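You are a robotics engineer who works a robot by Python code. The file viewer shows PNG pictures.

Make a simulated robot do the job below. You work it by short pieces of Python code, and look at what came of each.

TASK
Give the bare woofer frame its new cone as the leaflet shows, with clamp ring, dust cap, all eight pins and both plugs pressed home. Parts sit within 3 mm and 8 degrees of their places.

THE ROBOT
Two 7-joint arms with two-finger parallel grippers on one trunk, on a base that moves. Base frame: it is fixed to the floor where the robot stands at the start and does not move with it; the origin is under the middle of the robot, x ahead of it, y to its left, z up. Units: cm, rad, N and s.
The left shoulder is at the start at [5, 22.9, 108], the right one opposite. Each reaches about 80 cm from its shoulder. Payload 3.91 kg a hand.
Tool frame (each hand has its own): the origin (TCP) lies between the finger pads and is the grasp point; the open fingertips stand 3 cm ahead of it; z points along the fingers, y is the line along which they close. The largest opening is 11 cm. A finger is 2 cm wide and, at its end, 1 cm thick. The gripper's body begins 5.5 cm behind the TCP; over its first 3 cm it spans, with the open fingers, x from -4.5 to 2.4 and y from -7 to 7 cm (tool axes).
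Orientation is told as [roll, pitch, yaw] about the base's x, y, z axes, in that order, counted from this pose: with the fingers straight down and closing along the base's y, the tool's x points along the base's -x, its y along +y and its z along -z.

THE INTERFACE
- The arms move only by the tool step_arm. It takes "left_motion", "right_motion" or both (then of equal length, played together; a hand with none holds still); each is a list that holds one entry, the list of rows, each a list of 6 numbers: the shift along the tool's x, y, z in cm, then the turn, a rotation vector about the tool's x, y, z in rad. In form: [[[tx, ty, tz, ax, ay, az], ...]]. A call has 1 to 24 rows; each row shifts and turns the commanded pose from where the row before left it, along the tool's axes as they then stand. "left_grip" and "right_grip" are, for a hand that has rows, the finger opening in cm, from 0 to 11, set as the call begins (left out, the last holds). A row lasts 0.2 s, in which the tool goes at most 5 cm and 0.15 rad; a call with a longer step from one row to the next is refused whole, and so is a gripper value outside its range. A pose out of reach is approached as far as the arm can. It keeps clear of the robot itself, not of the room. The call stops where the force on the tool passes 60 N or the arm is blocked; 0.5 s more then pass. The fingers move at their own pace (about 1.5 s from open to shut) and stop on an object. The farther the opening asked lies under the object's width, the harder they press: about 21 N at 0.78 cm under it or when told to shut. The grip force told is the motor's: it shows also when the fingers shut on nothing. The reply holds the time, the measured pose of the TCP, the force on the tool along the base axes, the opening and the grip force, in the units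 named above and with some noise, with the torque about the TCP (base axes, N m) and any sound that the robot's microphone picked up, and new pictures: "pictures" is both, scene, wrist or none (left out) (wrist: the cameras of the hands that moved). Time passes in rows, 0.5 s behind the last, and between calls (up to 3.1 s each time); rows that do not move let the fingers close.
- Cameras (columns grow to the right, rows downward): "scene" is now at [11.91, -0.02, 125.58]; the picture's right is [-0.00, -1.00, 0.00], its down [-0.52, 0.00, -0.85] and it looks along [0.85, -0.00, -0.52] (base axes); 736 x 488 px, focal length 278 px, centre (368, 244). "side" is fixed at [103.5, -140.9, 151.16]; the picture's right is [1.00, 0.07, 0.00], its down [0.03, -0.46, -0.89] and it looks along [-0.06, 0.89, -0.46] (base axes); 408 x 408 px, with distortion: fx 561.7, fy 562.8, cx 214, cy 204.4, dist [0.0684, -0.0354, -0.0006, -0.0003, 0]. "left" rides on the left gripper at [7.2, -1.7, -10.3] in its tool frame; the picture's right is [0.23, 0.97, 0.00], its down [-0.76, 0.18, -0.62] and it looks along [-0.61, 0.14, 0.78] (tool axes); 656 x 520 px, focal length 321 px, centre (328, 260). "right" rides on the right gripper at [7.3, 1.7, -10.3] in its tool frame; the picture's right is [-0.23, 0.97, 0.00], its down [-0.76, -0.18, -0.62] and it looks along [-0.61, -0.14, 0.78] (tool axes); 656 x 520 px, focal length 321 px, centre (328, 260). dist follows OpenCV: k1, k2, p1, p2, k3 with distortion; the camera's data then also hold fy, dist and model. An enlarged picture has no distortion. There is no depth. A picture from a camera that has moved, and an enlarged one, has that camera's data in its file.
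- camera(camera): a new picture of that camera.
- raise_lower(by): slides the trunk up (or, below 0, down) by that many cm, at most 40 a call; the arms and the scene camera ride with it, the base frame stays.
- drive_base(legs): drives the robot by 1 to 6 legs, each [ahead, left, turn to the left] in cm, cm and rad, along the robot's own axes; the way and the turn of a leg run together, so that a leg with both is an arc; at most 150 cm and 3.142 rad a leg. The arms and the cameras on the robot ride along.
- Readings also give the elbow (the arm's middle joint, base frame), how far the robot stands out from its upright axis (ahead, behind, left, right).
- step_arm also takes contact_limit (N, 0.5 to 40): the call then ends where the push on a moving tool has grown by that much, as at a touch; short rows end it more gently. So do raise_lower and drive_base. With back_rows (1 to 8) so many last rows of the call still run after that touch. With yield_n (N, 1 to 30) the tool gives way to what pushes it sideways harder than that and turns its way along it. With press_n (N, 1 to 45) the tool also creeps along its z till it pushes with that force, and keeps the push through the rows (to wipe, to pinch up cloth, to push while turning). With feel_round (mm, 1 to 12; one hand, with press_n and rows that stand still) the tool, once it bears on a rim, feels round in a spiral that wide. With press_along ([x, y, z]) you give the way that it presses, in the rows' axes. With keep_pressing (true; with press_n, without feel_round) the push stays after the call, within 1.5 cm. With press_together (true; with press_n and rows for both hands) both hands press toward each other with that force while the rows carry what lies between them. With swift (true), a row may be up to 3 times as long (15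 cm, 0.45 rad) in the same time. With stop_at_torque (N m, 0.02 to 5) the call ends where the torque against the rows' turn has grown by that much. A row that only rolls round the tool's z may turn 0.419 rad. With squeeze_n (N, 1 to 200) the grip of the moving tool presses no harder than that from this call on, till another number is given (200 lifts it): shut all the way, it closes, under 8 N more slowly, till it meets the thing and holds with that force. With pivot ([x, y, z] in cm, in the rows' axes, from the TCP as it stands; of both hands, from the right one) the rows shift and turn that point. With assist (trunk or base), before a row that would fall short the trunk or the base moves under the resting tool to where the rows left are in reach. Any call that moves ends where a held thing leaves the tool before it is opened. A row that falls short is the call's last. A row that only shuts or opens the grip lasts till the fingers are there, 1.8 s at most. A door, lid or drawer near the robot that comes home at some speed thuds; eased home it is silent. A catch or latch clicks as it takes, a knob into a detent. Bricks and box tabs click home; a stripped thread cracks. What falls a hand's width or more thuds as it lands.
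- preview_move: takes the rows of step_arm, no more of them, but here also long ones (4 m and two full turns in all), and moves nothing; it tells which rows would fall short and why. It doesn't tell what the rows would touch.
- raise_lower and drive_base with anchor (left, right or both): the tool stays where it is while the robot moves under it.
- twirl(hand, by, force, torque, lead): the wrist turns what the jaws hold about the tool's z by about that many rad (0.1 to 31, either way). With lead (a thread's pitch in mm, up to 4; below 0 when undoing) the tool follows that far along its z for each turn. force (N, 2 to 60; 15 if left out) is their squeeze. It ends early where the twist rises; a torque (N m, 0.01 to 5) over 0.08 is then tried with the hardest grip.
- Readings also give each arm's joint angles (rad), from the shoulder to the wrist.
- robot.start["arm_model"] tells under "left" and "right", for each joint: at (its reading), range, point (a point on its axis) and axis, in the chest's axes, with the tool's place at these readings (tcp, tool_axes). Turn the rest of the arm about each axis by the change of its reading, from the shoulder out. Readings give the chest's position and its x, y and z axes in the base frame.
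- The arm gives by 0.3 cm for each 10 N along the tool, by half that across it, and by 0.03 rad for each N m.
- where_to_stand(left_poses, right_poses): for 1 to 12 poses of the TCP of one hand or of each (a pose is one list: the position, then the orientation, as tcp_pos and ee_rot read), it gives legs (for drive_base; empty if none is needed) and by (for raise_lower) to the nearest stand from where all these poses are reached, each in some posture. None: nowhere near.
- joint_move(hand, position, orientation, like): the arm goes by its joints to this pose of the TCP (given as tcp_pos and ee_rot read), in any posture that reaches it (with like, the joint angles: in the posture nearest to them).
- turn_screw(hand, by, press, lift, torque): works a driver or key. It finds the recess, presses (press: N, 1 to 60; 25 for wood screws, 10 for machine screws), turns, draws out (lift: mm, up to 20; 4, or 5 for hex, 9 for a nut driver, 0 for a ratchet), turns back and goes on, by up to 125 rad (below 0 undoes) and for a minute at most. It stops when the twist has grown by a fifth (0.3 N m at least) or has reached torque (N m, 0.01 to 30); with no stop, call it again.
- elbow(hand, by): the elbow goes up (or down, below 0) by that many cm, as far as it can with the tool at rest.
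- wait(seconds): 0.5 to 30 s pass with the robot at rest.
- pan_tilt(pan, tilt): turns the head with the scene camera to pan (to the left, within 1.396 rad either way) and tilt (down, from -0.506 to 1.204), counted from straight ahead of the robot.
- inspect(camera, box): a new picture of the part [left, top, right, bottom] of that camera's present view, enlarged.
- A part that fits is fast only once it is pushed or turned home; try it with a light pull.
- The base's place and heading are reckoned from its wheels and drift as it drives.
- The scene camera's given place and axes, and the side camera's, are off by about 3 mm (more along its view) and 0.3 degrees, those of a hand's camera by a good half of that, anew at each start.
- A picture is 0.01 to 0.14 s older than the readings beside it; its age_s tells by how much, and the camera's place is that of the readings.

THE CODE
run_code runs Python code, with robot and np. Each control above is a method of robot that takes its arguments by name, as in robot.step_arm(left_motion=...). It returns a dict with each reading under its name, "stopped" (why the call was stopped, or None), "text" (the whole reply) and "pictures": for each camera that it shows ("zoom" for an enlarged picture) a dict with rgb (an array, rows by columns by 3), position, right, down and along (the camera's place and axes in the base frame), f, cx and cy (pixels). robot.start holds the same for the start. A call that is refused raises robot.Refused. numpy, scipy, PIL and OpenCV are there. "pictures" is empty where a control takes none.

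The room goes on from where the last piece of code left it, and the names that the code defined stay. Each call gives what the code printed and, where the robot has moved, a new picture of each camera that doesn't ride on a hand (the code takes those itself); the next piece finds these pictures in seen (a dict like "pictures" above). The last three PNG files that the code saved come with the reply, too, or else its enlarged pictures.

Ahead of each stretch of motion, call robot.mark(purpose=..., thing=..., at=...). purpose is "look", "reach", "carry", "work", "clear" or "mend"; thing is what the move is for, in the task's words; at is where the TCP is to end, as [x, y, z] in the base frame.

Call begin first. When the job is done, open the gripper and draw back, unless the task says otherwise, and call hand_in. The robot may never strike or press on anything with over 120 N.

Request:
begin()

```text
The code runs in /workdir/runs/start0.
time: 0.0
left_tcp_pos: [37.7, 17.62, 110.52]
left_ee_rot: [0.0, -0.002, -0.001]
left_contact_force: [0.4, 0.6, -0.6]
left_wrist_torque: [0.0, 0.01, -0.01]
left_finger_gap: 11.0
left_finger_force: 0.0
left_joint angles: [1.881, 0.744, -1.229, 1.868, -1.157, 2.011, -1.885]
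left_elbow: [27.73, 42.34, 115.86]
right_tcp_pos: [31.37, -47.52, 110.78]
right_ee_rot: [-0.001, 0.0, 0.0]
right_contact_force: [0.2, 0.2, 0.4]
right_wrist_torque: [0.01, 0.01, -0.04]
right_finger_gap: 10.99
right_finger_force: 0.1
right_joint angles: [1.883, -0.157, 1.162, 1.752, 1.157, 1.939, 1.403]
right_elbow: [34.27, -19.63, 118.14]
trunk travel left (down, up): [-30.0, 20.3]
robot x, y, heading: [-0.13, -0.22, -0.001]
stands out: [42.3, 29.5, 49.3, 54.5]
chest position: [0.08, -0.07, 108.04]
chest axes: [[1.0, 0.0, 0.0], [0.0, 1.0, 0.0], [0.0, 0.0, 1.0]]
head pan, tilt: [-0.002, 0.548]
at 0 s; pictures: scene, side
```

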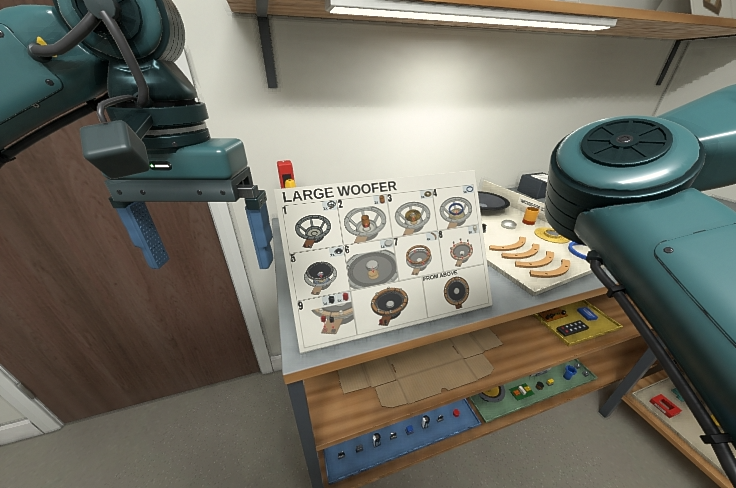

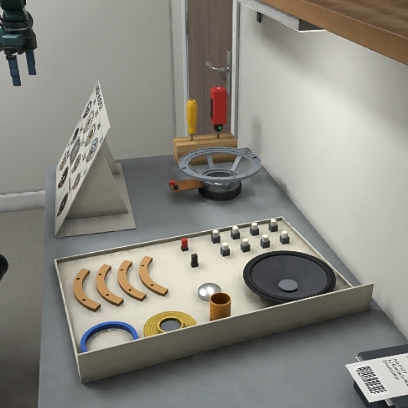

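```python
import numpy as np, cv2, json
from PIL import Image
print(robot.start.keys())
print(robot.start['arm_model'])
r=robot.inspect(camera='scene',box=[270,165,500,355])
z=r['pictures']['zoom'];print({k:(v if k!='rgb' else v.shape) for k,v in z.items()})
Image.fromarray(z['rgb']).save('leaflet.png')
print(r['text'])
```

```text
dict_keys(['stopped', 'text', 'time', 'left_tcp_pos', 'left_ee_rot', 'left_contact_force', 'left_wrist_torque', 'left_finger_gap', 'left_finger_force', 'left_joint angles', 'left_elbow', 'right_tcp_pos', 'right_ee_rot', 'right_contact_force', 'right_wrist_torque', 'right_finger_gap', 'right_finger_force', 'right_joint angles', 'right_elbow', 'trunk travel left (down, up)', 'robot x, y, heading', 'stands out', 'chest position', 'chest axes', 'head pan, tilt', 'pictures', 'arm_model'])
{'left': {'at': [1.88112, 0.74438, -1.22941, 1.86698, -1.15733, 2.00992, -1.88478], 'range': [[-1.15192, 2.96706], [-0.40143, 2.56563], [-2.56563, 2.56563], [0.03491, 2.51327], [-2.86234, 2.86234], [-2.00713, 2.00713], [-3.00197, 3.00197]], 'point': [[5.0, 16.46, 0.0], [5.0, 22.9, 0.0], [11.51, 29.2, 2.09], [27.72, 42.52, 7.99], [32.04, 35.14, 12.81], [37.74, 17.59, 21.49], [37.74, 17.58, 15.99]], 'axis': [[0.0, -1.0, 0.0], [-0.3054, 0.0, 0.9522], [-0.7004, -0.6775, -0.2246], [0.5037, -0.2462, -0.8281], [-0.2792, 0.8607, -0.4257], [0.951, 0.3091, 0.0014], [-0.0015, 0.0002, 1.0]], 'slides': [False, False, False, False, False, False, False], 'tcp': [37.76, 17.58, 2.49], 'tool_axes': [[-1.0, -0.0002, -0.0015], [-0.0002, 1.0, -0.0002], [0.0015, -0.0002, -1.0]]}, 'right': {'at': [1.88321, -0.15778, 1.16309, 1.75301, 1.15785, 1.93854, 1.40394], 'range': [[-1.15192, 2.96706], [-0.40143, 2.56563], [-2.56563, 2.56563], [0.03491, 2.51327], [-2.86234, 2.86234], [-2.00713, 2.00713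], [-3.00197, 3.00197]], 'point': [[5.0, -16.46, 0.0], [5.0, -22.9, 0.0], [13.74, -21.44, 2.82], [34.16, -19.84, 10.25], [34.53, -28.69, 14.45], [31.37, -47.46, 21.79], [31.37, -47.46, 16.29]], 'axis': [[0.0, -1.0, 0.0], [0.3073, 0.0, -0.9516], [0.9398, 0.1572, 0.3035], [0.3414, -0.3916, -0.8544], [-0.1551, -0.9201, 0.3598], [0.9861, -0.166, 0.0005], [0.0005, -0.0004, -1.0]], 'slides': [False, False, False, False, False, False, False], 'tcp': [31.38, -47.47, 2.79], 'tool_axes': [[-1.0, 0.0, -0.0005], [0.0, 1.0, -0.0004], [0.0005, -0.0004, -1.0]]}}
{'position': array([ 1.1910e+01, -2.0000e-02,  1.2558e+02]), 'right': array([-0.0015, -1.    ,  0.    ]), 'down': array([-5.209e-01,  8.000e-04, -8.536e-01]), 'along': array([ 0.8536, -0.0013, -0.5209]), 'f': 713.4, 'cx': 324.3, 'cy': 202.9, 'age_s': 0.029, 'rgb': (488, 736, 3)}
2.57 times; it has an f, cx and cy of its own
at 0 s; pictures: leaflet.png
```

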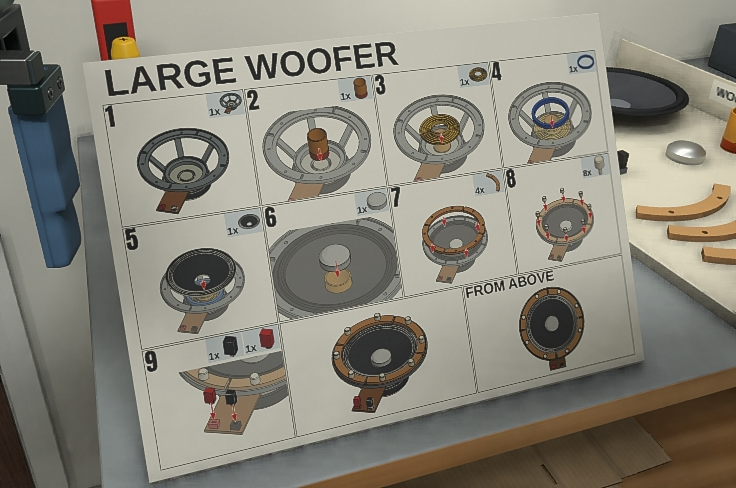

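```python
def zoom(cam,box,name=None):
    r=robot.inspect(camera=cam,box=[int(b) for b in box]); z=r['pictures']['zoom']
    if name: Image.fromarray(z['rgb']).save(name)
    return z
a=zoom('scene',[278,192,392,268],'a.png')
b=zoom('scene',[375,180,489,256],'b.png')
c=zoom('scene',[285,240,399,316],'c.png')
```

```text
at 0 s; pictures: a.png, b.png, c.png
```

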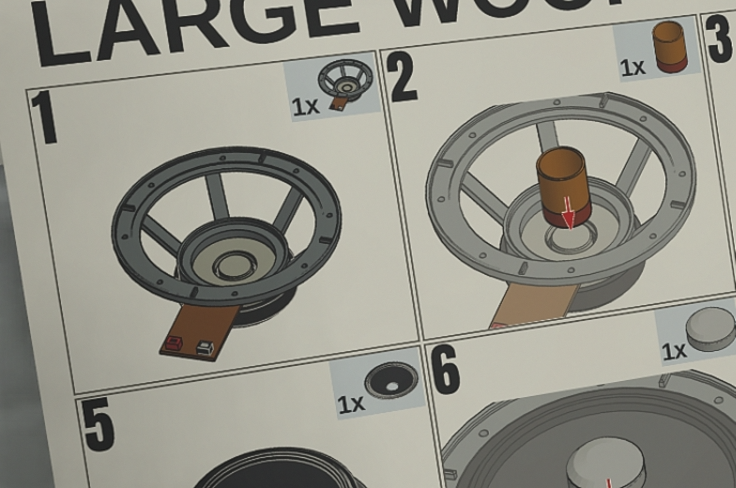

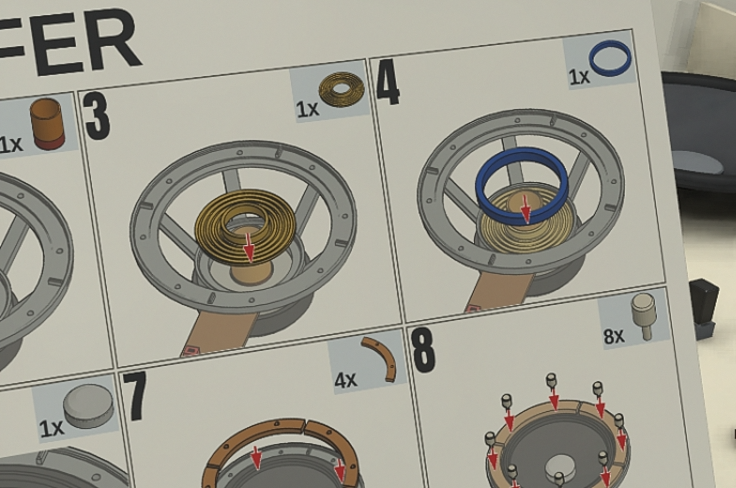

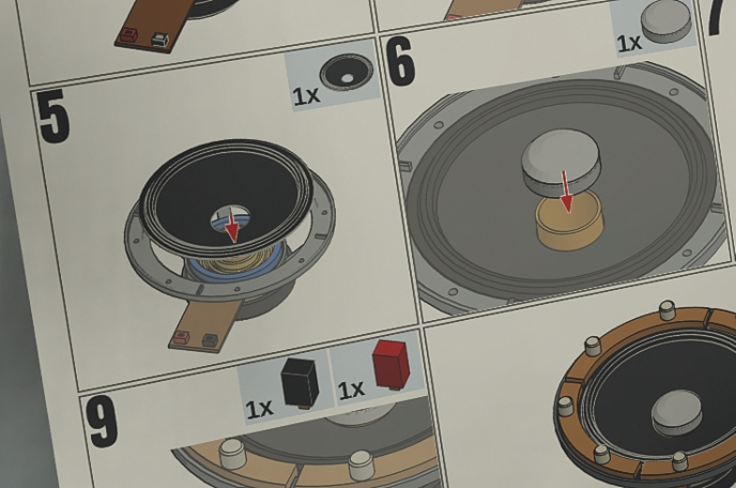

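```python
a=zoom('scene',[380,222,494,298],'a.png')
b=zoom('scene',[290,280,404,356],'b.png')
c=zoom('scene',[365,262,495,342],'c.png')
```

```text
at 0 s; pictures: a.png, b.png, c.png
```

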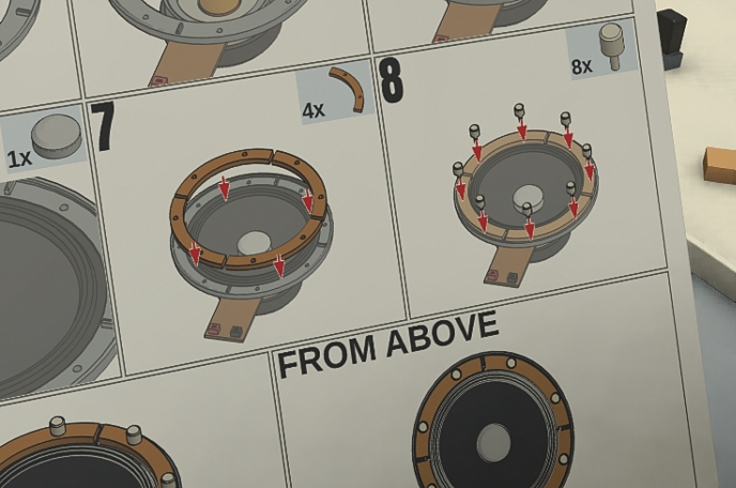

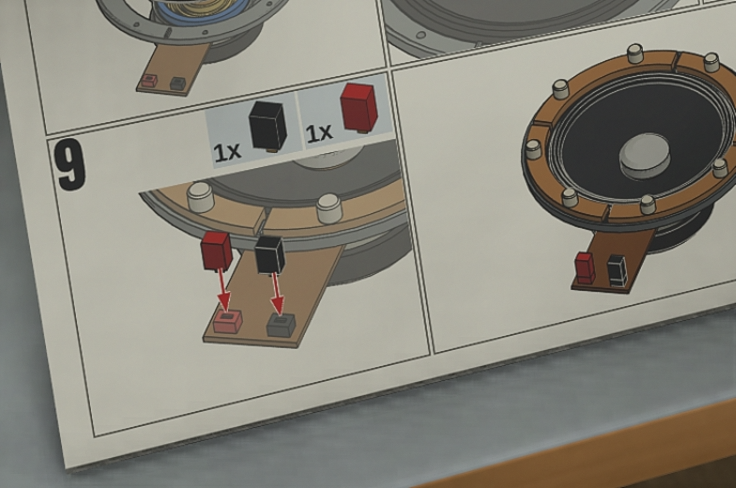

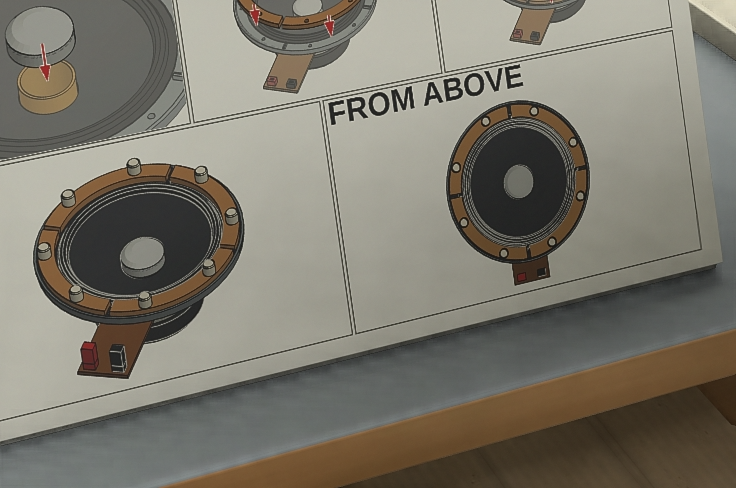

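```python
a=zoom('side',[160,120,280,240],'a.png')
b=zoom('side',[170,200,350,380],'b.png')
c=zoom('side',[50,220,230,400],'c.png')
```

```text
at 0 s; pictures: a.png, b.png, c.png
```

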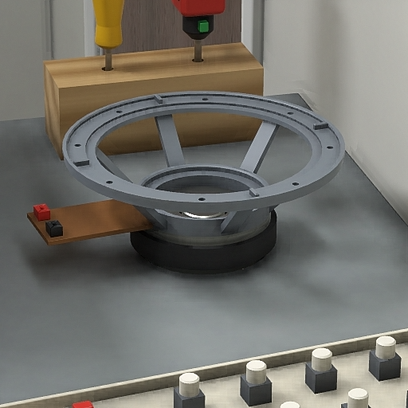

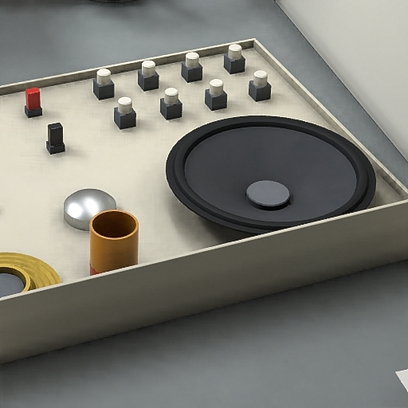

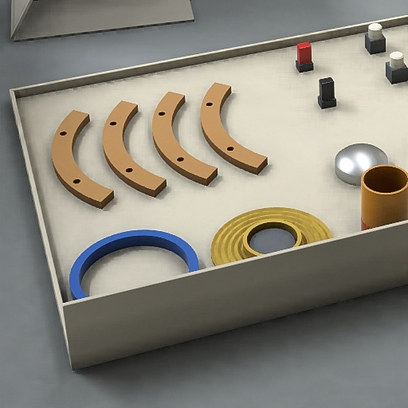

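```python
a=zoom('scene',[470,170,610,300],'a.png')
b=zoom('scene',[250,130,700,430],'b.png')
c=zoom('side',[0,60,408,408],'c.png')
for z in (a,b,c): print({k:(v if k!='rgb' else v.shape) for k,v in z.items()})
print(robot.start['pictures']['side'].keys(), {k:v for k,v in robot.start['pictures']['side'].items() if k!='rgb'})
```

```text
{'position': array([ 1.1910e+01, -2.0000e-02,  1.2558e+02]), 'right': array([-0.0015, -1.    ,  0.    ]), 'down': array([-5.209e-01,  8.000e-04, -8.536e-01]), 'along': array([ 0.8536, -0.0013, -0.5209]), 'f': 1042.6, 'cx': -277.7, 'cy': 277.8, 'age_s': 0.029, 'rgb': (488, 736, 3)}
{'position': array([ 1.1910e+01, -2.0000e-02,  1.2558e+02]), 'right': array([-0.0015, -1.    ,  0.    ]), 'down': array([-5.209e-01,  8.000e-04, -8.536e-01]), 'along': array([ 0.8536, -0.0013, -0.5209]), 'f': 451.8, 'cx': 193.9, 'cy': 185.4, 'age_s': 0.029, 'rgb': (488, 736, 3)}
{'position': array([ 103.5 , -140.9 ,  151.16]), 'right': array([0.9977, 0.0681, 0.    ]), 'down': array([ 0.0312, -0.4567, -0.8891]), 'along': array([-0.0605,  0.887 , -0.4577]), 'f': 566.5, 'cx': 213.6, 'cy': 193.5, 'age_s': 0.037, 'rgb': (408, 408, 3)}
dict_keys(['position', 'right', 'down', 'along', 'f', 'cx', 'cy', 'fy', 'dist', 'model', 'age_s', 'rgb']) {'position': array([ 103.5 , -140.9 ,  151.16]), 'right': array([0.9977, 0.0681, 0.    ]), 'down': array([ 0.0312, -0.4567, -0.8891]), 'along': array([-0.0605,  0.887 , -0.4577]), 'f': 561.7, 'cx': 214.0, 'cy': 204.4, 'fy': 562.8, 'dist': array([ 0.0684, -0.0354, -0.0006, -0.0003,  0.    ]), 'model': 'radial', 'age_s': 0.037}
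at 0 s; pictures: a.png, b.png, c.png
```

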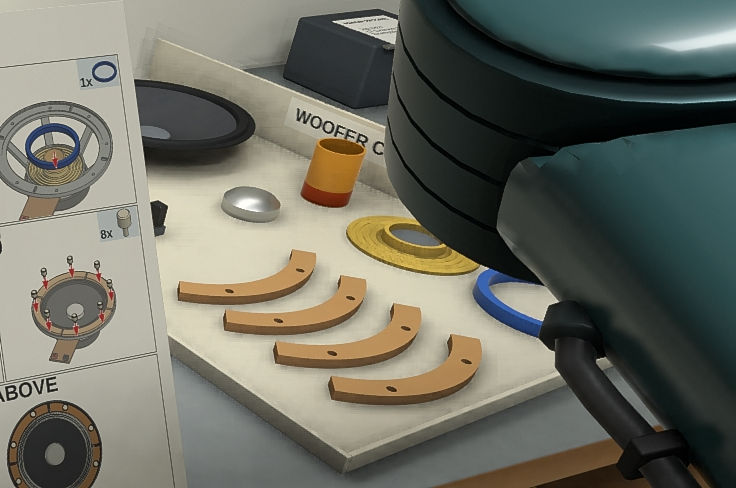

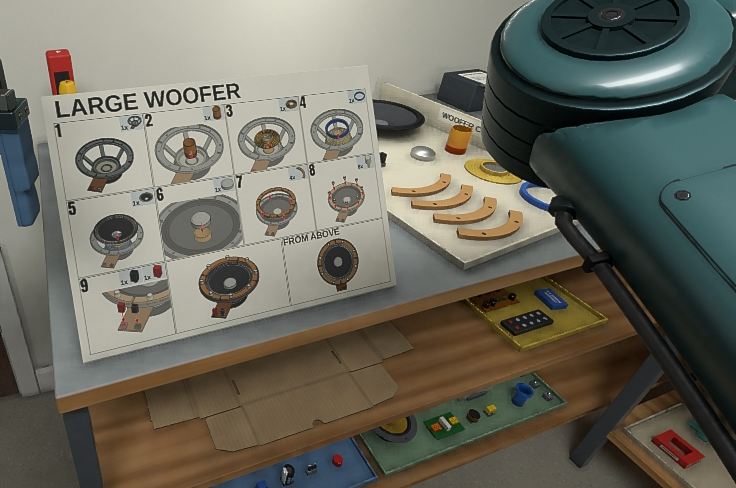

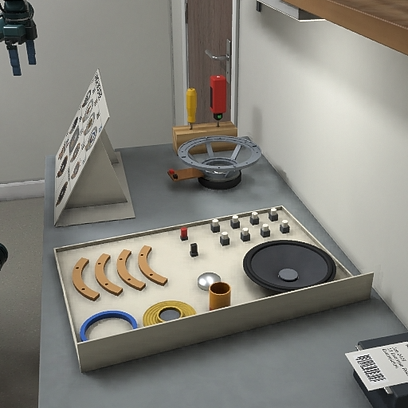

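```python
def ray(c,u,v):
    if 'dist' in c and c['dist'] is not None:
        K=np.array([[c['f'],0,c['cx']],[0,c.get('fy',c['f']),c['cy']],[0,0,1.]])
        p=cv2.undistortPoints(np.array([[[u,v]]],float),K,np.array(c['dist'],float))[0,0]
        x,y=p
    else:
        x=(u-c['cx'])/c['f']; y=(v-c['cy'])/c['f']
    d=np.array(c['along'])+x*np.array(c['right'])+y*np.array(c['down'])
    return np.array(c['position'],float), d/np.linalg.norm(d)
def tri(obs):
    A=np.zeros((3,3));b=np.zeros(3);R=[]
    for c,u,v in obs:
        o,d=ray(c,u,v);M=np.eye(3)-np.outer(d,d);A+=M;b+=M@o;R.append((o,M))
    p=np.linalg.solve(A,b)
    return p.round(2),[round(float(np.linalg.norm(M@(p-o))),2) for o,M in R]
def hit(c,u,v,z):
    o,d=ray(c,u,v); return o+d*(z-o[2])/d[2]
def proj(c,P):
    P=np.atleast_2d(np.array(P,float))-np.array(c['position'])
    Z=P@np.array(c['along']);x=P@np.array(c['right'])/Z;y=P@np.array(c['down'])/Z
    if 'dist' in c and c['dist'] is not None:
        k1,k2,p1,p2,k3=c['dist'];r2=x*x+y*y;g=1+k1*r2+k2*r2**2+k3*r2**3
        x,y=x*g+2*p1*x*y+p2*(r2+2*x*x),y*g+p1*(r2+2*y*y)+2*p2*x*y
    return np.stack([c['cx']+c['f']*x,c['cy']+c.get('fy',c['f'])*y],-1)
sA=a; sB=b; dAll=c
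dL=zoom('side',[50,220,230,400]); dR=zoom('side',[170,200,350,380]); dF=zoom('side',[160,120,280,240])
print('tray near-left corner',tri([(sA,347,458),(dL,10,90)]))
print('tray far high corner',tri([(sA,158,39),(dAll,373,273)]))
H=[((230,291),(209,104)),((302,268),(230,143)),((282,320),(168,116)),((350,296),(181,159)),((333,353),(113,124)),((406,328),(129,170)),((391,388),(63,133)),((467,361),(77,181))]
for s,d in H: print('hole',tri([(sA,*s),(dL,*d)]))
print('coil top',tri([(sA,341,147),(dR,114,223)]))
print('cap',tri([(sA,251,203),(dR,90,207)]))
print('spider',tri([(sA,417,235),(dL,272,239)]))
print('leaflet tr',tri([(sB,368,66),(dAll,107,116)]))
print('leaflet tl',tri([(sB,42,97),(dAll,98,69)]))
print('leaflet br',tri([(sB,397,286),(dAll,55,223)]))
print('red tool top',tri([(sB,60,51),(dAll,218,77)]))
```

```text
tray near-left corner (array([ 60.86, -38.18,  83.01]), [0.33, 0.33])
tray far high corner (array([127.66, -49.59,  87.38]), [0.57, 0.57])
hole (array([ 80.63, -39.27,  82.83]), [0.45, 0.45])
hole (array([ 83.74, -46.15,  83.17]), [0.58, 0.58])
hole (array([ 76.99, -41.54,  82.7 ]), [0.6, 0.6])
hole (array([ 79.75, -48.15,  82.84]), [0.37, 0.37])
hole (array([ 72.25, -43.08,  82.82]), [0.38, 0.38])
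hole (array([ 75.43, -50.02,  82.8 ]), [0.38, 0.38])
hole (array([ 68.03, -44.86,  82.9 ]), [0.33, 0.33])
hole (array([ 71.25, -51.92,  82.82]), [0.38, 0.38])
coil top (array([ 98.5 , -55.63,  87.04]), [0.55, 0.55])
cap (array([ 95.91, -47.55,  82.7 ]), [0.53, 0.53])
spider (array([ 89.4 , -58.76,  82.89]), [0.44, 0.44])
leaflet tr (array([ 71.44, -22.97, 108.33]), [0.53, 0.53])
leaflet tl (array([ 59.51,  16.73, 108.32]), [0.36, 0.36])
leaflet br (array([ 57.22, -27.03,  82.66]), [0.7, 0.7])
red tool top (array([ 93.47,  23.92, 104.49]), [0.5, 0.5])
at 0 s; pictures: 015_zoom.png, 016_zoom.png, 017_zoom.png
```

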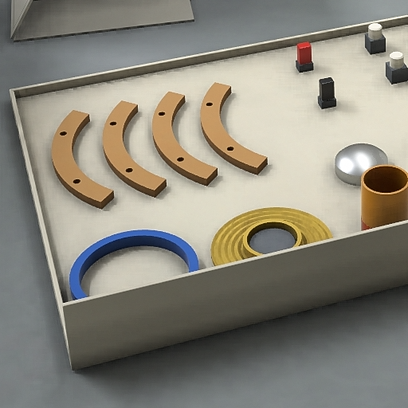

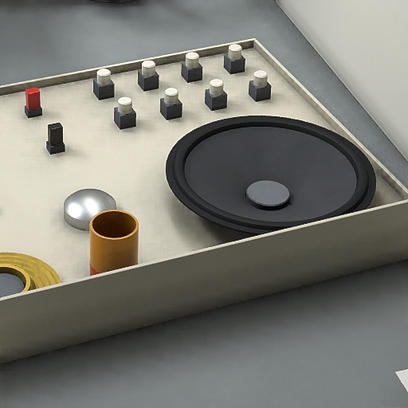

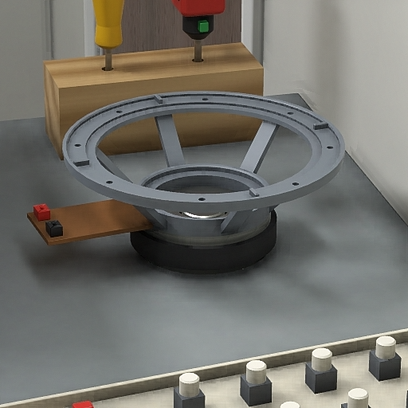

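```python
T=81.5
print('frame base centre',hit(dF,204,243,T), 'L',hit(dF,131,240,T),'R',hit(dF,277,240,T), 'front',hit(dF,204,274,T))
for zz in (88,89,90,91): print(zz,'rim',hit(dF,62,150,zz),hit(dF,346,146,zz),hit(dF,204,91,zz),hit(dF,204,205,zz))
print('terminals',hit(dF,42,207,87),hit(dF,55,224,87))
for p in [(104,74),(149,65),(192,56),(235,48),(125,102),(171,93),(217,84),(261,75)]: print('pin',hit(dR,*p,85.5))
print('plugs',hit(dR,33,90,85.5),hit(dR,55,126,85.5))
print('cone',hit(dR,166,170,86),hit(dR,377,178,86),hit(dR,268,193,83))
print('ring',hit(dL,71,282,83),hit(dL,200,265,83))
print('tray',hit(dAll,283,206,83),hit(dAll,78,343,87.4),hit(dAll,82,371,T))
print('bench', hit(sB,57,398,T),hit(sB,583,256,T),hit(dAll,45,156,T),hit(dAll,39,400,T),hit(dAll,265,165,T),hit(dAll,400,316,T))
print('leaflet foot',hit(dAll,55,223,T),hit(dAll,135,217,T),hit(dAll,120,152,T),hit(sB,85,362,T))
print('block',hit(dF,59,163,T),hit(dF,264,135,T))
print('shelf',tri([(robot.start['pictures']['scene'],615,23),(dAll,326,27)]))
S0=robot.start['pictures']['scene']
for zz in (130,135,140,145): print(zz,hit(S0,615,23,zz) if 1 else 0,hit(S0,330,8,zz),hit(dAll,326,27,zz),hit(dAll,257,7,zz))
```

```text
frame base centre [95.45020761  2.09570256 81.5       ] L [89.32866739  2.25236008 81.5       ] R [101.50457104   3.08345062  81.5       ] front [95.7851385  -3.61008827 81.5       ]
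88 rim [83.2791728   5.73341852 88.        ] [107.04103284   8.21199146  88.        ] [94.36667372 20.00753689 88.        ] [95.80061969 -4.42077381 88.        ]
89 rim [83.59932522  3.41180012 89.        ] [106.98496835   5.85113029  89.        ] [94.5112799  17.45991915 89.        ] [95.92252248 -6.58162286 89.        ]
90 rim [83.91947765  1.09018171 90.        ] [106.92890387   3.49026912  90.        ] [94.65588608 14.9123014  90.        ] [96.04442527 -8.74247191 90.        ]
91 rim [84.23963007 -1.23143669 91.        ] [106.87283939   1.12940795  91.        ] [94.80049226 12.36468365 91.        ] [ 96.16632807 -10.90332097  91.        ]
terminals [82.80335799 -3.51978638 87.        ] [84.24269305 -6.59349111 87.        ]
pin [ 96.2001019  -27.68974124  85.5       ]
pin [100.74229766 -25.5112454   85.5       ]
pin [105.1910354  -23.29121453  85.5       ]
pin [109.74964298 -21.23488325  85.5       ]
pin [ 98.62840737 -33.04940782  85.5       ]
pin [103.12777531 -31.01193503  85.5       ]
pin [107.73809769 -28.92421815  85.5       ]
pin [112.25912611 -26.79832742  85.5       ]
plugs [ 89.30047088 -31.36955367  85.5       ] [ 92.17003534 -37.90726704  85.5       ]
cone [102.93318276 -45.32926225  86.        ] [121.68599358 -45.30408123  86.        ] [112.28831913 -43.99505914  83.        ]
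ring [ 74.63708014 -64.65136295  83.        ] [ 84.37676634 -61.97536821  83.        ]
tray [112.41248096 -14.48603605  83.        ] [ 76.69319287 -71.81316846  87.4       ] [ 76.77305837 -72.01542626  81.5       ]
bench [41.00476947 14.41354046 81.5       ] [ 63.84705145 -58.12058994  81.5       ] [40.7121985  15.75855293 81.5       ] [ 71.7235954  -78.56947169  81.5       ] [108.29967329  13.63738033  81.5       ] [132.92279285 -54.01772001  81.5       ]
leaflet foot [ 56.75639079 -24.22590996  81.5       ] [ 75.66411701 -19.96866183  81.5       ] [63.10756242 20.43586136 81.5       ] [45.45666481 12.3622677  81.5       ]
block [81.29953573 17.8208636  81.5       ] [99.72352884 25.67832926 81.5       ]
shelf (array([112.21, -70.62, 137.98]), [0.15, 0.15])
130 [ 47.25590959 -24.89100672 130.        ] [ 39.92887557   2.89447992 130.        ] [117.32241363 -29.40905766 130.        ] [104.22626622  -7.19464796 130.        ]
135 [ 87.23997021 -53.02562971 135.        ] [ 71.62443616   6.19140291 135.        ] [114.05624784 -55.75379829 135.        ] [104.05465322 -38.78854022 135.        ]
140 [127.22403082 -81.16025269 140.        ] [103.31999676   9.4883259  140.        ] [110.79008205 -82.09853892 140.        ] [103.88304022 -70.38243248 140.        ]
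145 [ 167.20809144 -109.29487568  145.        ] [135.01555735  12.78524888 145.        ] [ 107.52391625 -108.44327954  145.        ] [ 103.71142722 -101.97632474  145.        ]
at 0 s; pictures: none, as the robot has not moved
```

```python
def q(**k):
    try:
        r=robot.where_to_stand(**k); return r['text']
    except Exception as e: return 'ERR '+str(e)
for yaw in (0.3,):
  for name,P in dict(frame=[95.5,2.3,92],farpin=[105,5.5,94],cone=[112,-45,87],pin=[112.3,-26.8,85],coil=[98.5,-55.6,86],arc=[70,-48,84]).items():
    print(name,'L',q(left_poses=[P+[0,0,yaw]]))
    print(name,'R',q(right_poses=[P+[0,0,yaw]]))
```

```text
frame L legs: [[22.5, -22.5, 0.0], [0.0, 0.0, -1.047]]
by: 0.0
frame R legs: [[52.5, 52.5, 0.0]]
by: 0.0
farpin L legs: [[52.5, 52.5, 0.0], [0.0, 0.0, -1.571]]
by: 0.0
farpin R legs: [[52.5, 52.5, 0.0], [0.0, 0.0, 0.262]]
by: 0.0
cone L legs: [[37.5, -75.0, 0.0], [0.0, 0.0, -1.047]]
by: 0.0
cone R legs: [[37.5, -75.0, 0.0], [0.0, 0.0, 1.571]]
by: 0.0
pin L legs: None
by: None
pin R legs: None
by: None
coil L legs: [[30.0, -45.0, 0.0], [0.0, 0.0, -1.047]]
by: 0.0
coil R legs: [[30.0, -45.0, 0.0], [0.0, 0.0, 1.047]]
by: 0.0
arc L legs: [[30.0, -45.0, 0.0]]
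by: 0.0
arc R legs: [[15.0, -7.5, 0.0], [0.0, 0.0, 0.262]]
by: 0.0
at 0 s; pictures: scene, side
```

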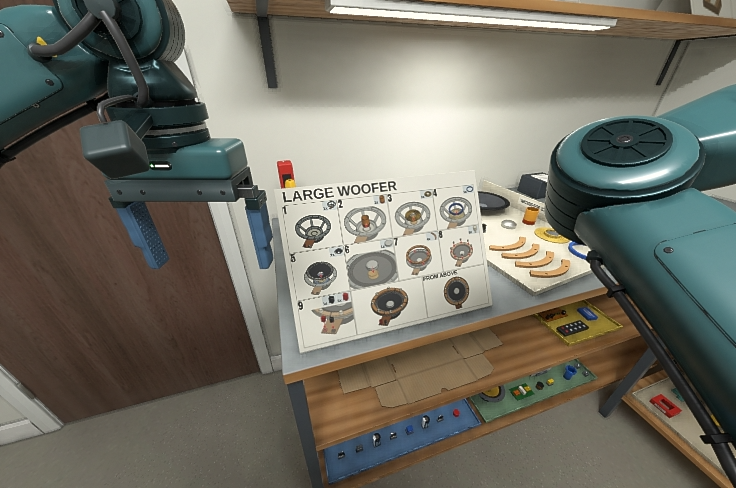

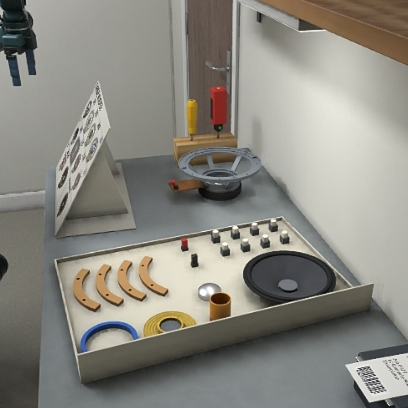

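```python
def big(z,name,s=2):
    im=Image.fromarray(z['rgb']); im.resize((im.width*s,im.height*s),Image.BICUBIC).save(name)
a=zoom('side',[238,228,340,330]);big(a,'a.png')
b=zoom('side',[165,140,265,240]);big(b,'b.png')
c=zoom('side',[175,212,243,280]);big(c,'c.png')
dCone,dFr,dPl=a,b,c
```

```text
at 0 s; pictures: a.png, b.png, c.png
```

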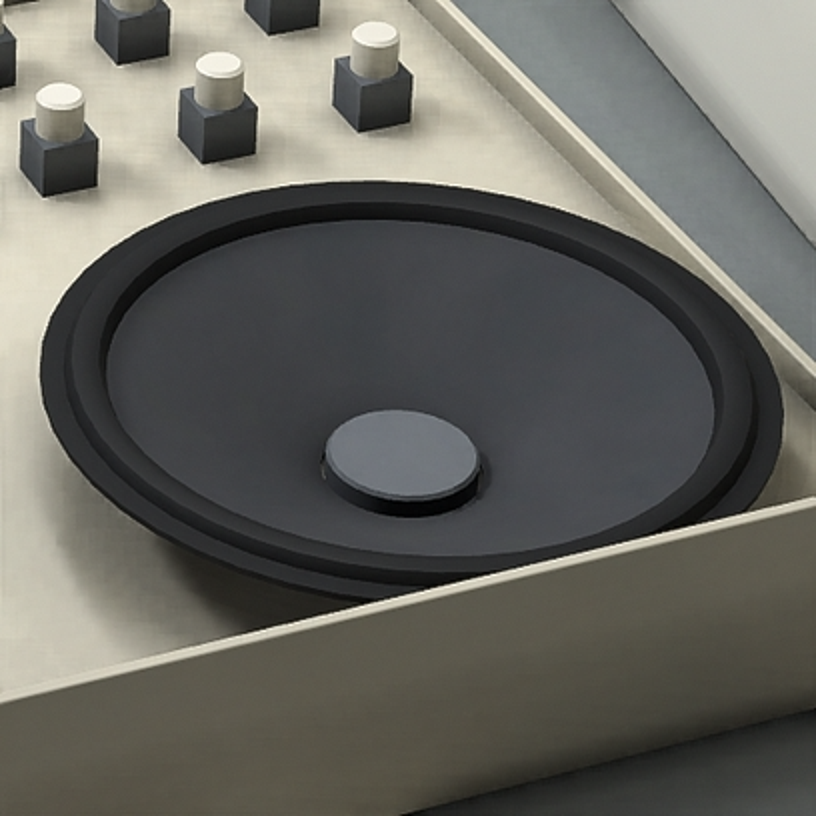

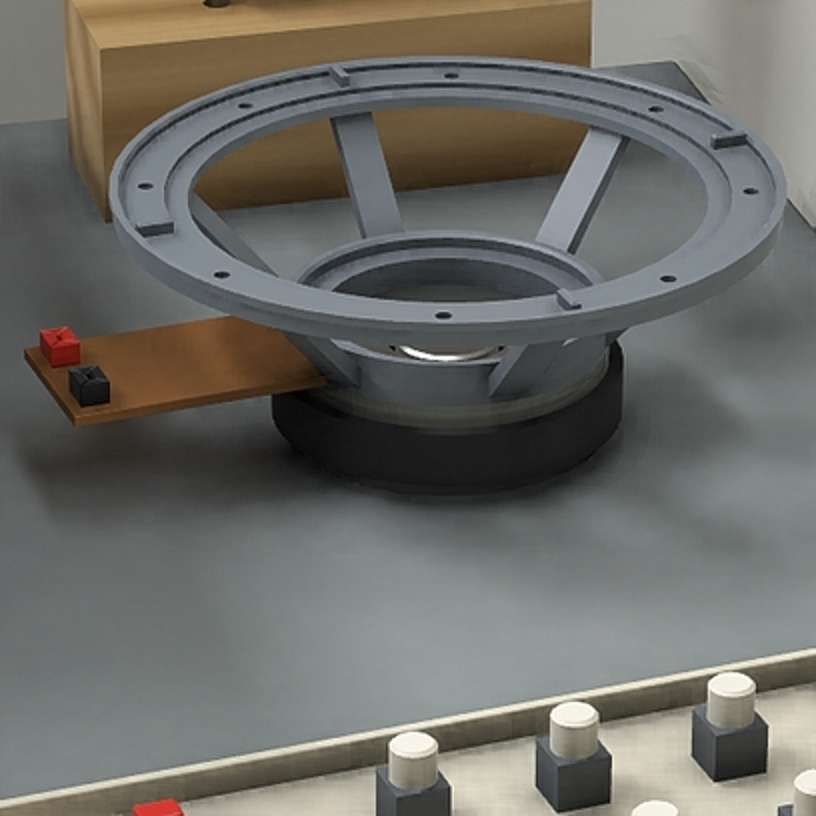

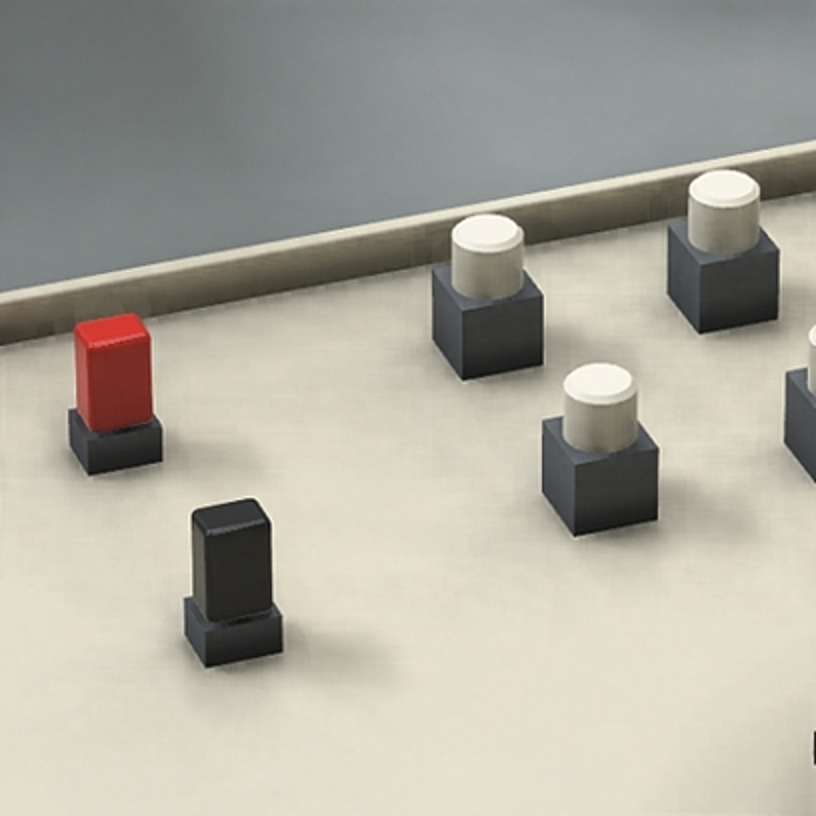

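```python
a=zoom('scene',[470,180,540,226]);big(a,'a.png')
b=zoom('scene',[292,245,362,305]);big(b,'b.png')
c=zoom('side',[135,275,235,375]);big(c,'c.png')
```

```text
at 0 s; pictures: a.png, b.png, c.png
```

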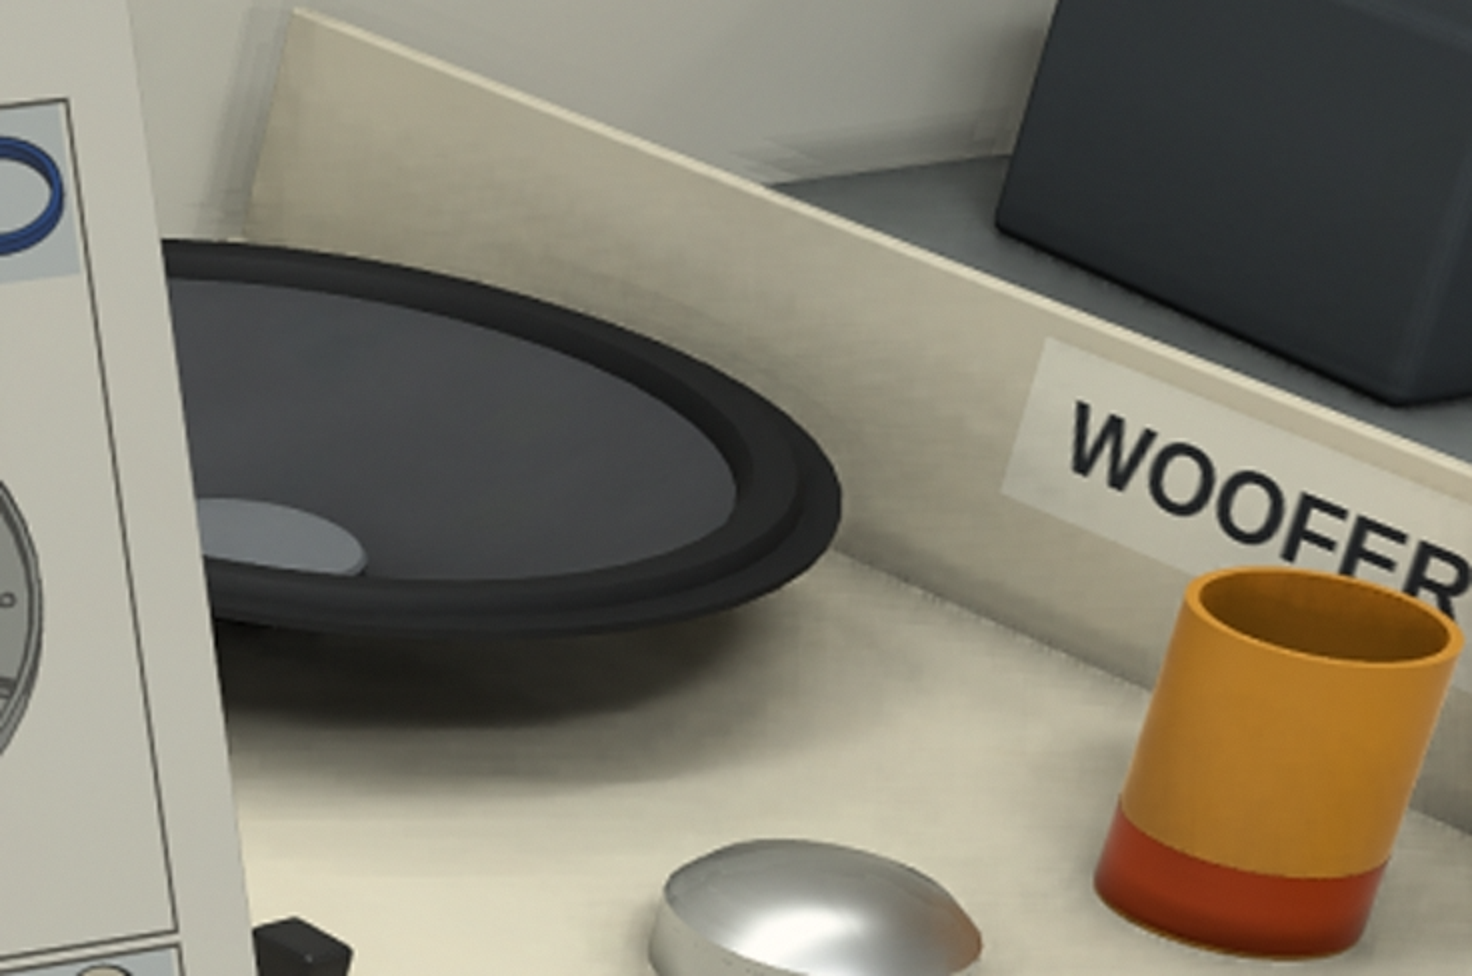

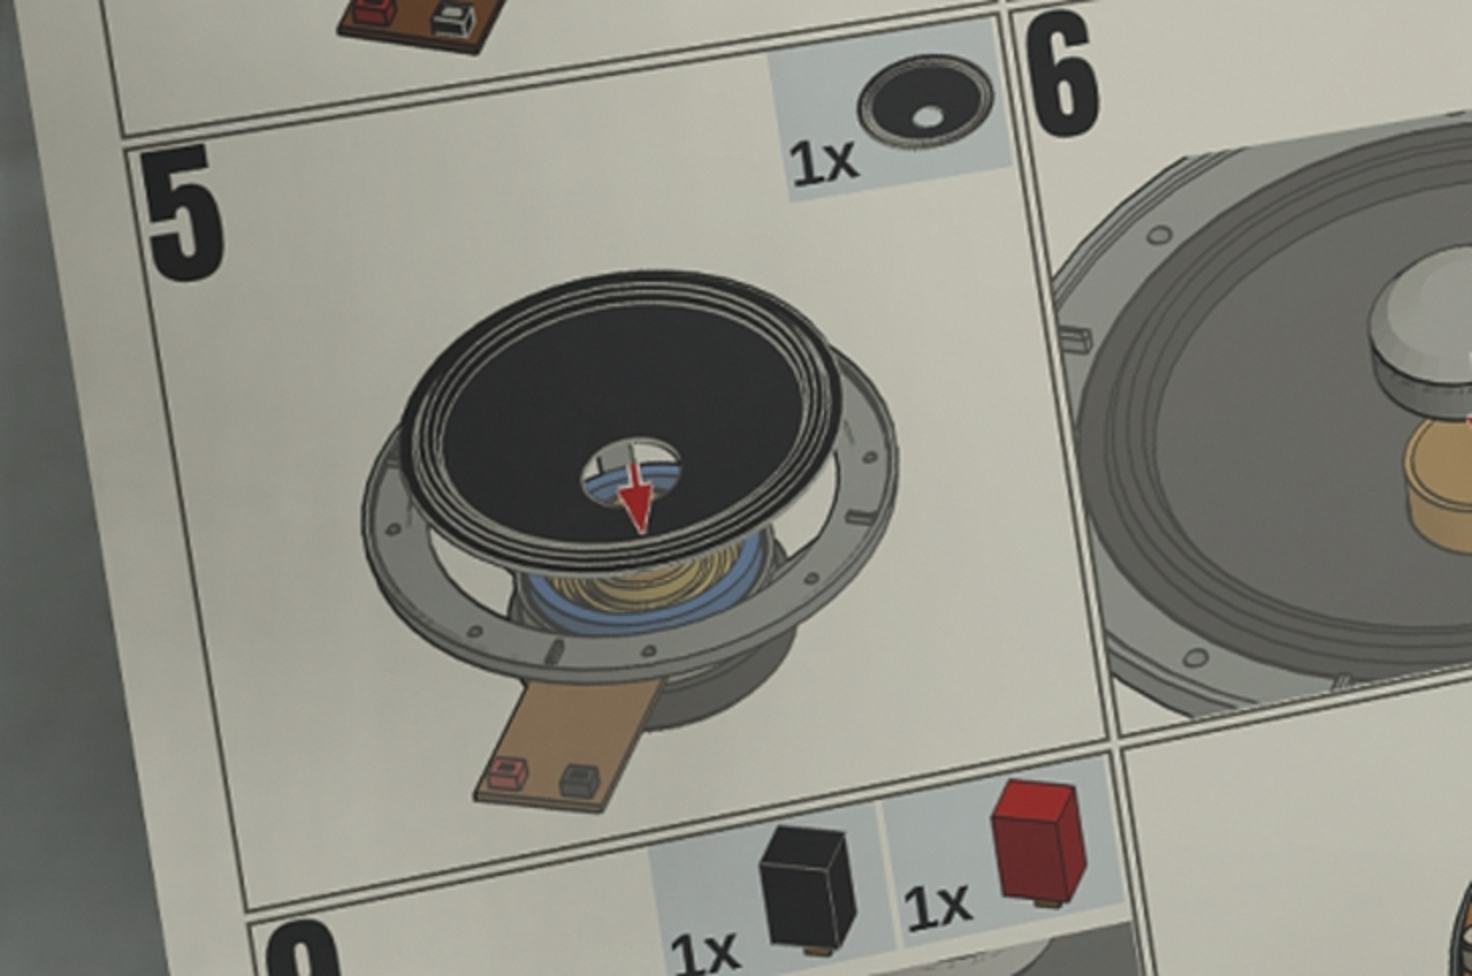

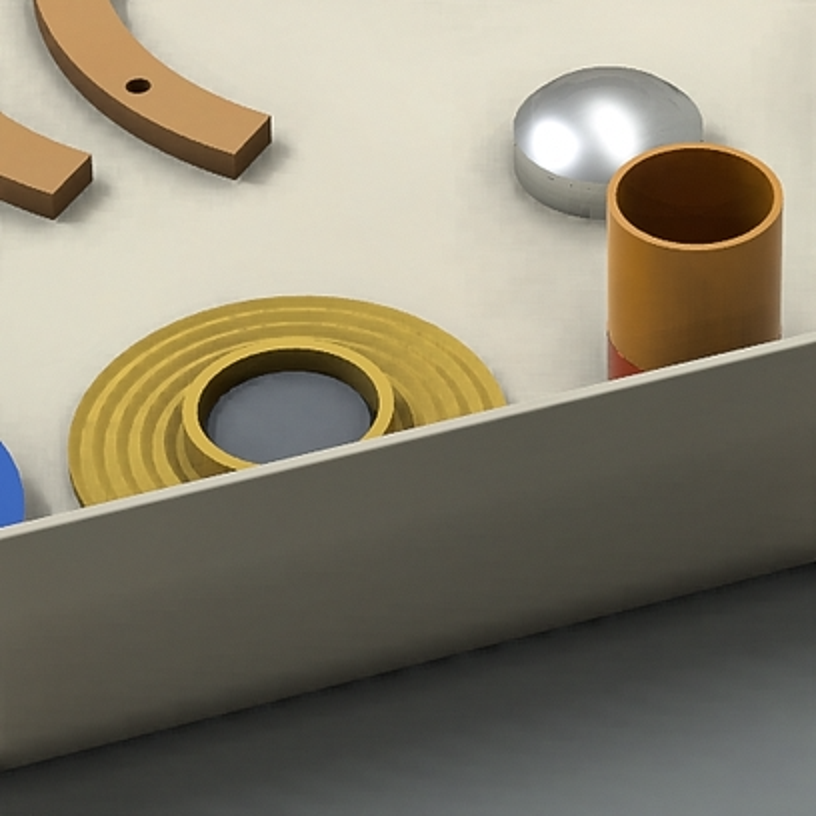

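```python
robot.mark(purpose='look',thing='bench and floor room for the base',at=[37.7,17.6,110.5])
r=robot.pan_tilt(pan=-0.35,tilt=1.2)
sDown=r['pictures']['scene']
print({k:v for k,v in sDown.items() if k!='rgb'})
big(sDown,'a.png')
```

```text
{'position': array([  8.18,  -1.93, 120.65]), 'right': array([-0.344, -0.939,  0.   ]), 'down': array([-0.8747,  0.3204, -0.3636]), 'along': array([ 0.3414, -0.1251, -0.9316]), 'f': 277.7, 'cx': 368.0, 'cy': 244.0, 'age_s': 0.026}
at 1 s; pictures: scene, side, a.png
```

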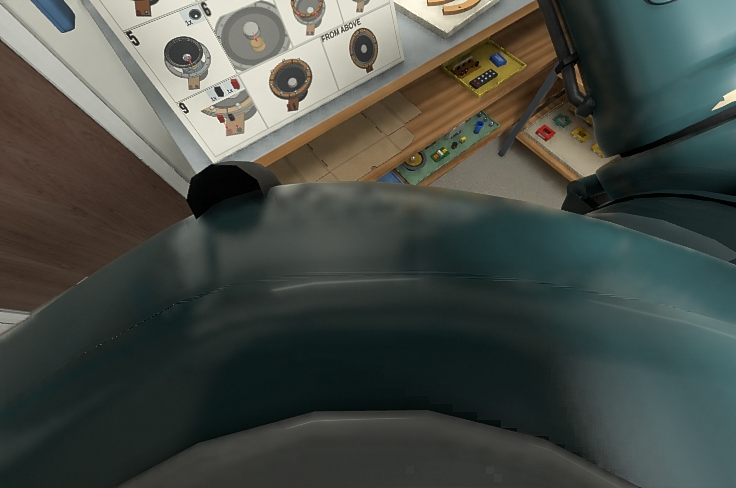

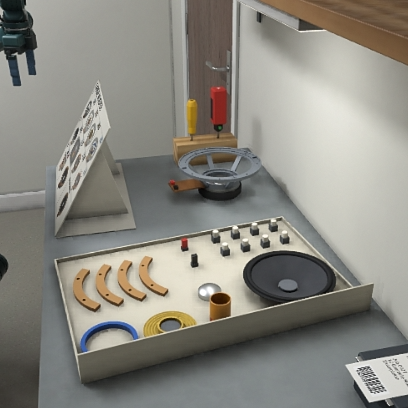

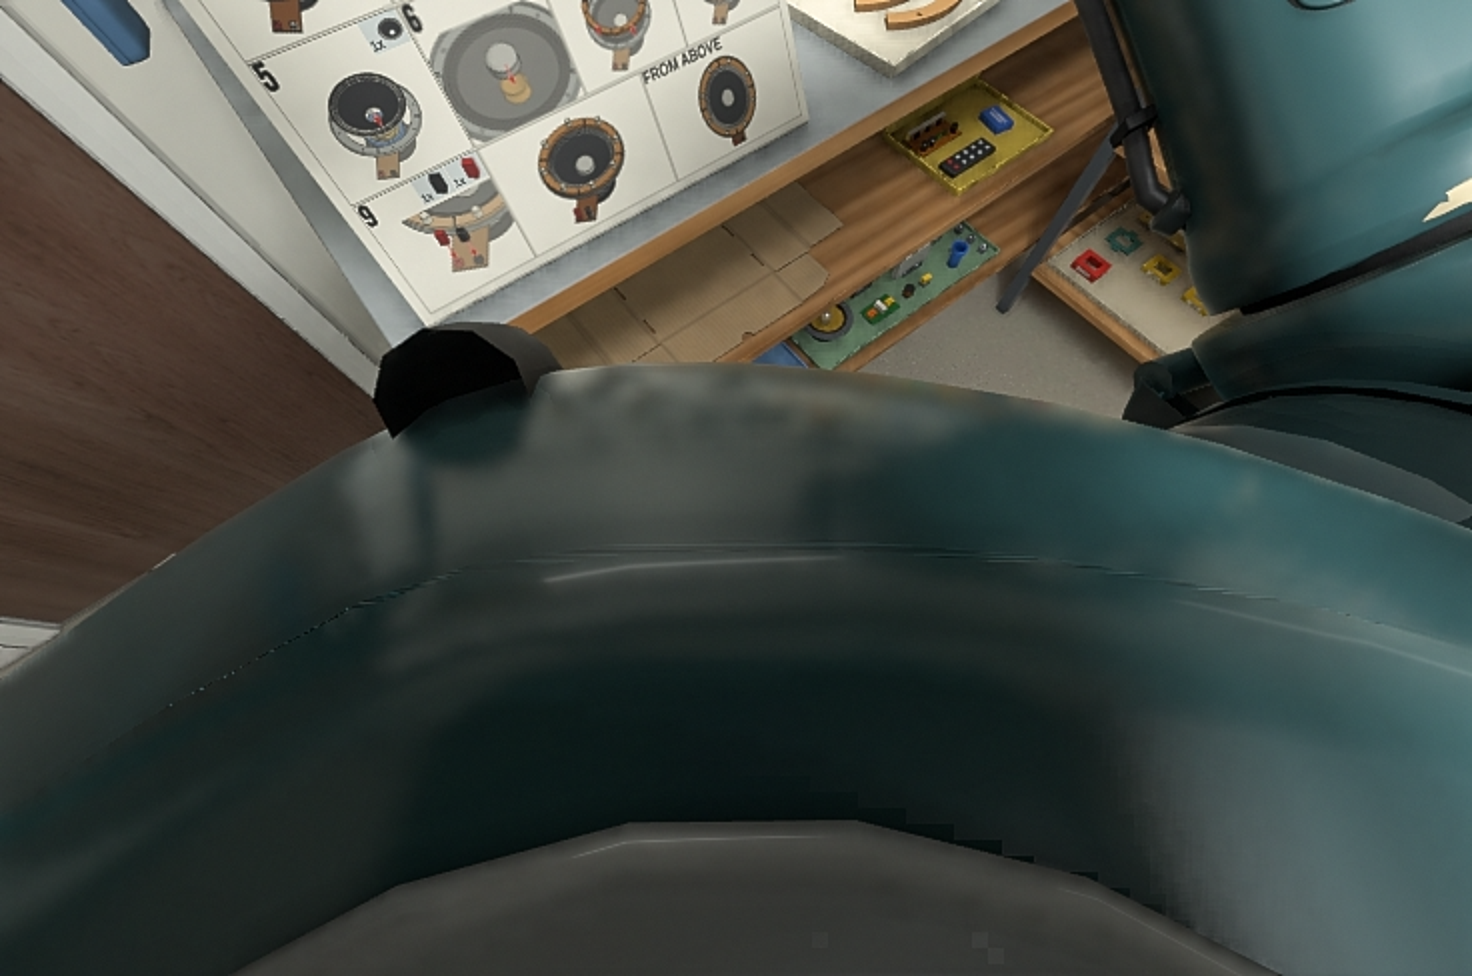

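```python
L0=robot.camera(camera='left')['pictures']['left'];R0=robot.camera(camera='right')['pictures']['right']
Image.fromarray(L0['rgb']).save('a.png');Image.fromarray(R0['rgb']).save('b.png')
print({k:v for k,v in L0.items() if k!='rgb'});print({k:v for k,v in R0.items() if k!='rgb'})
```

```text
{'position': array([ 30.58,  15.98, 120.77]), 'right': array([-0.2265,  0.974 , -0.0019]), 'down': array([0.76  , 0.1781, 0.625 ]), 'along': array([ 0.6092,  0.1402, -0.7806]), 'f': 321.4, 'cx': 328.0, 'cy': 260.0, 'age_s': 0.031}
{'position': array([ 24.07, -45.84, 121.09]), 'right': array([2.280e-01, 9.736e-01, 9.000e-04]), 'down': array([ 0.761 , -0.1788,  0.6236]), 'along': array([ 0.6072, -0.1416, -0.7817]), 'f': 321.4, 'cx': 328.0, 'cy': 260.0, 'age_s': 0.038}
at 1 s; pictures: a.png, b.png
```

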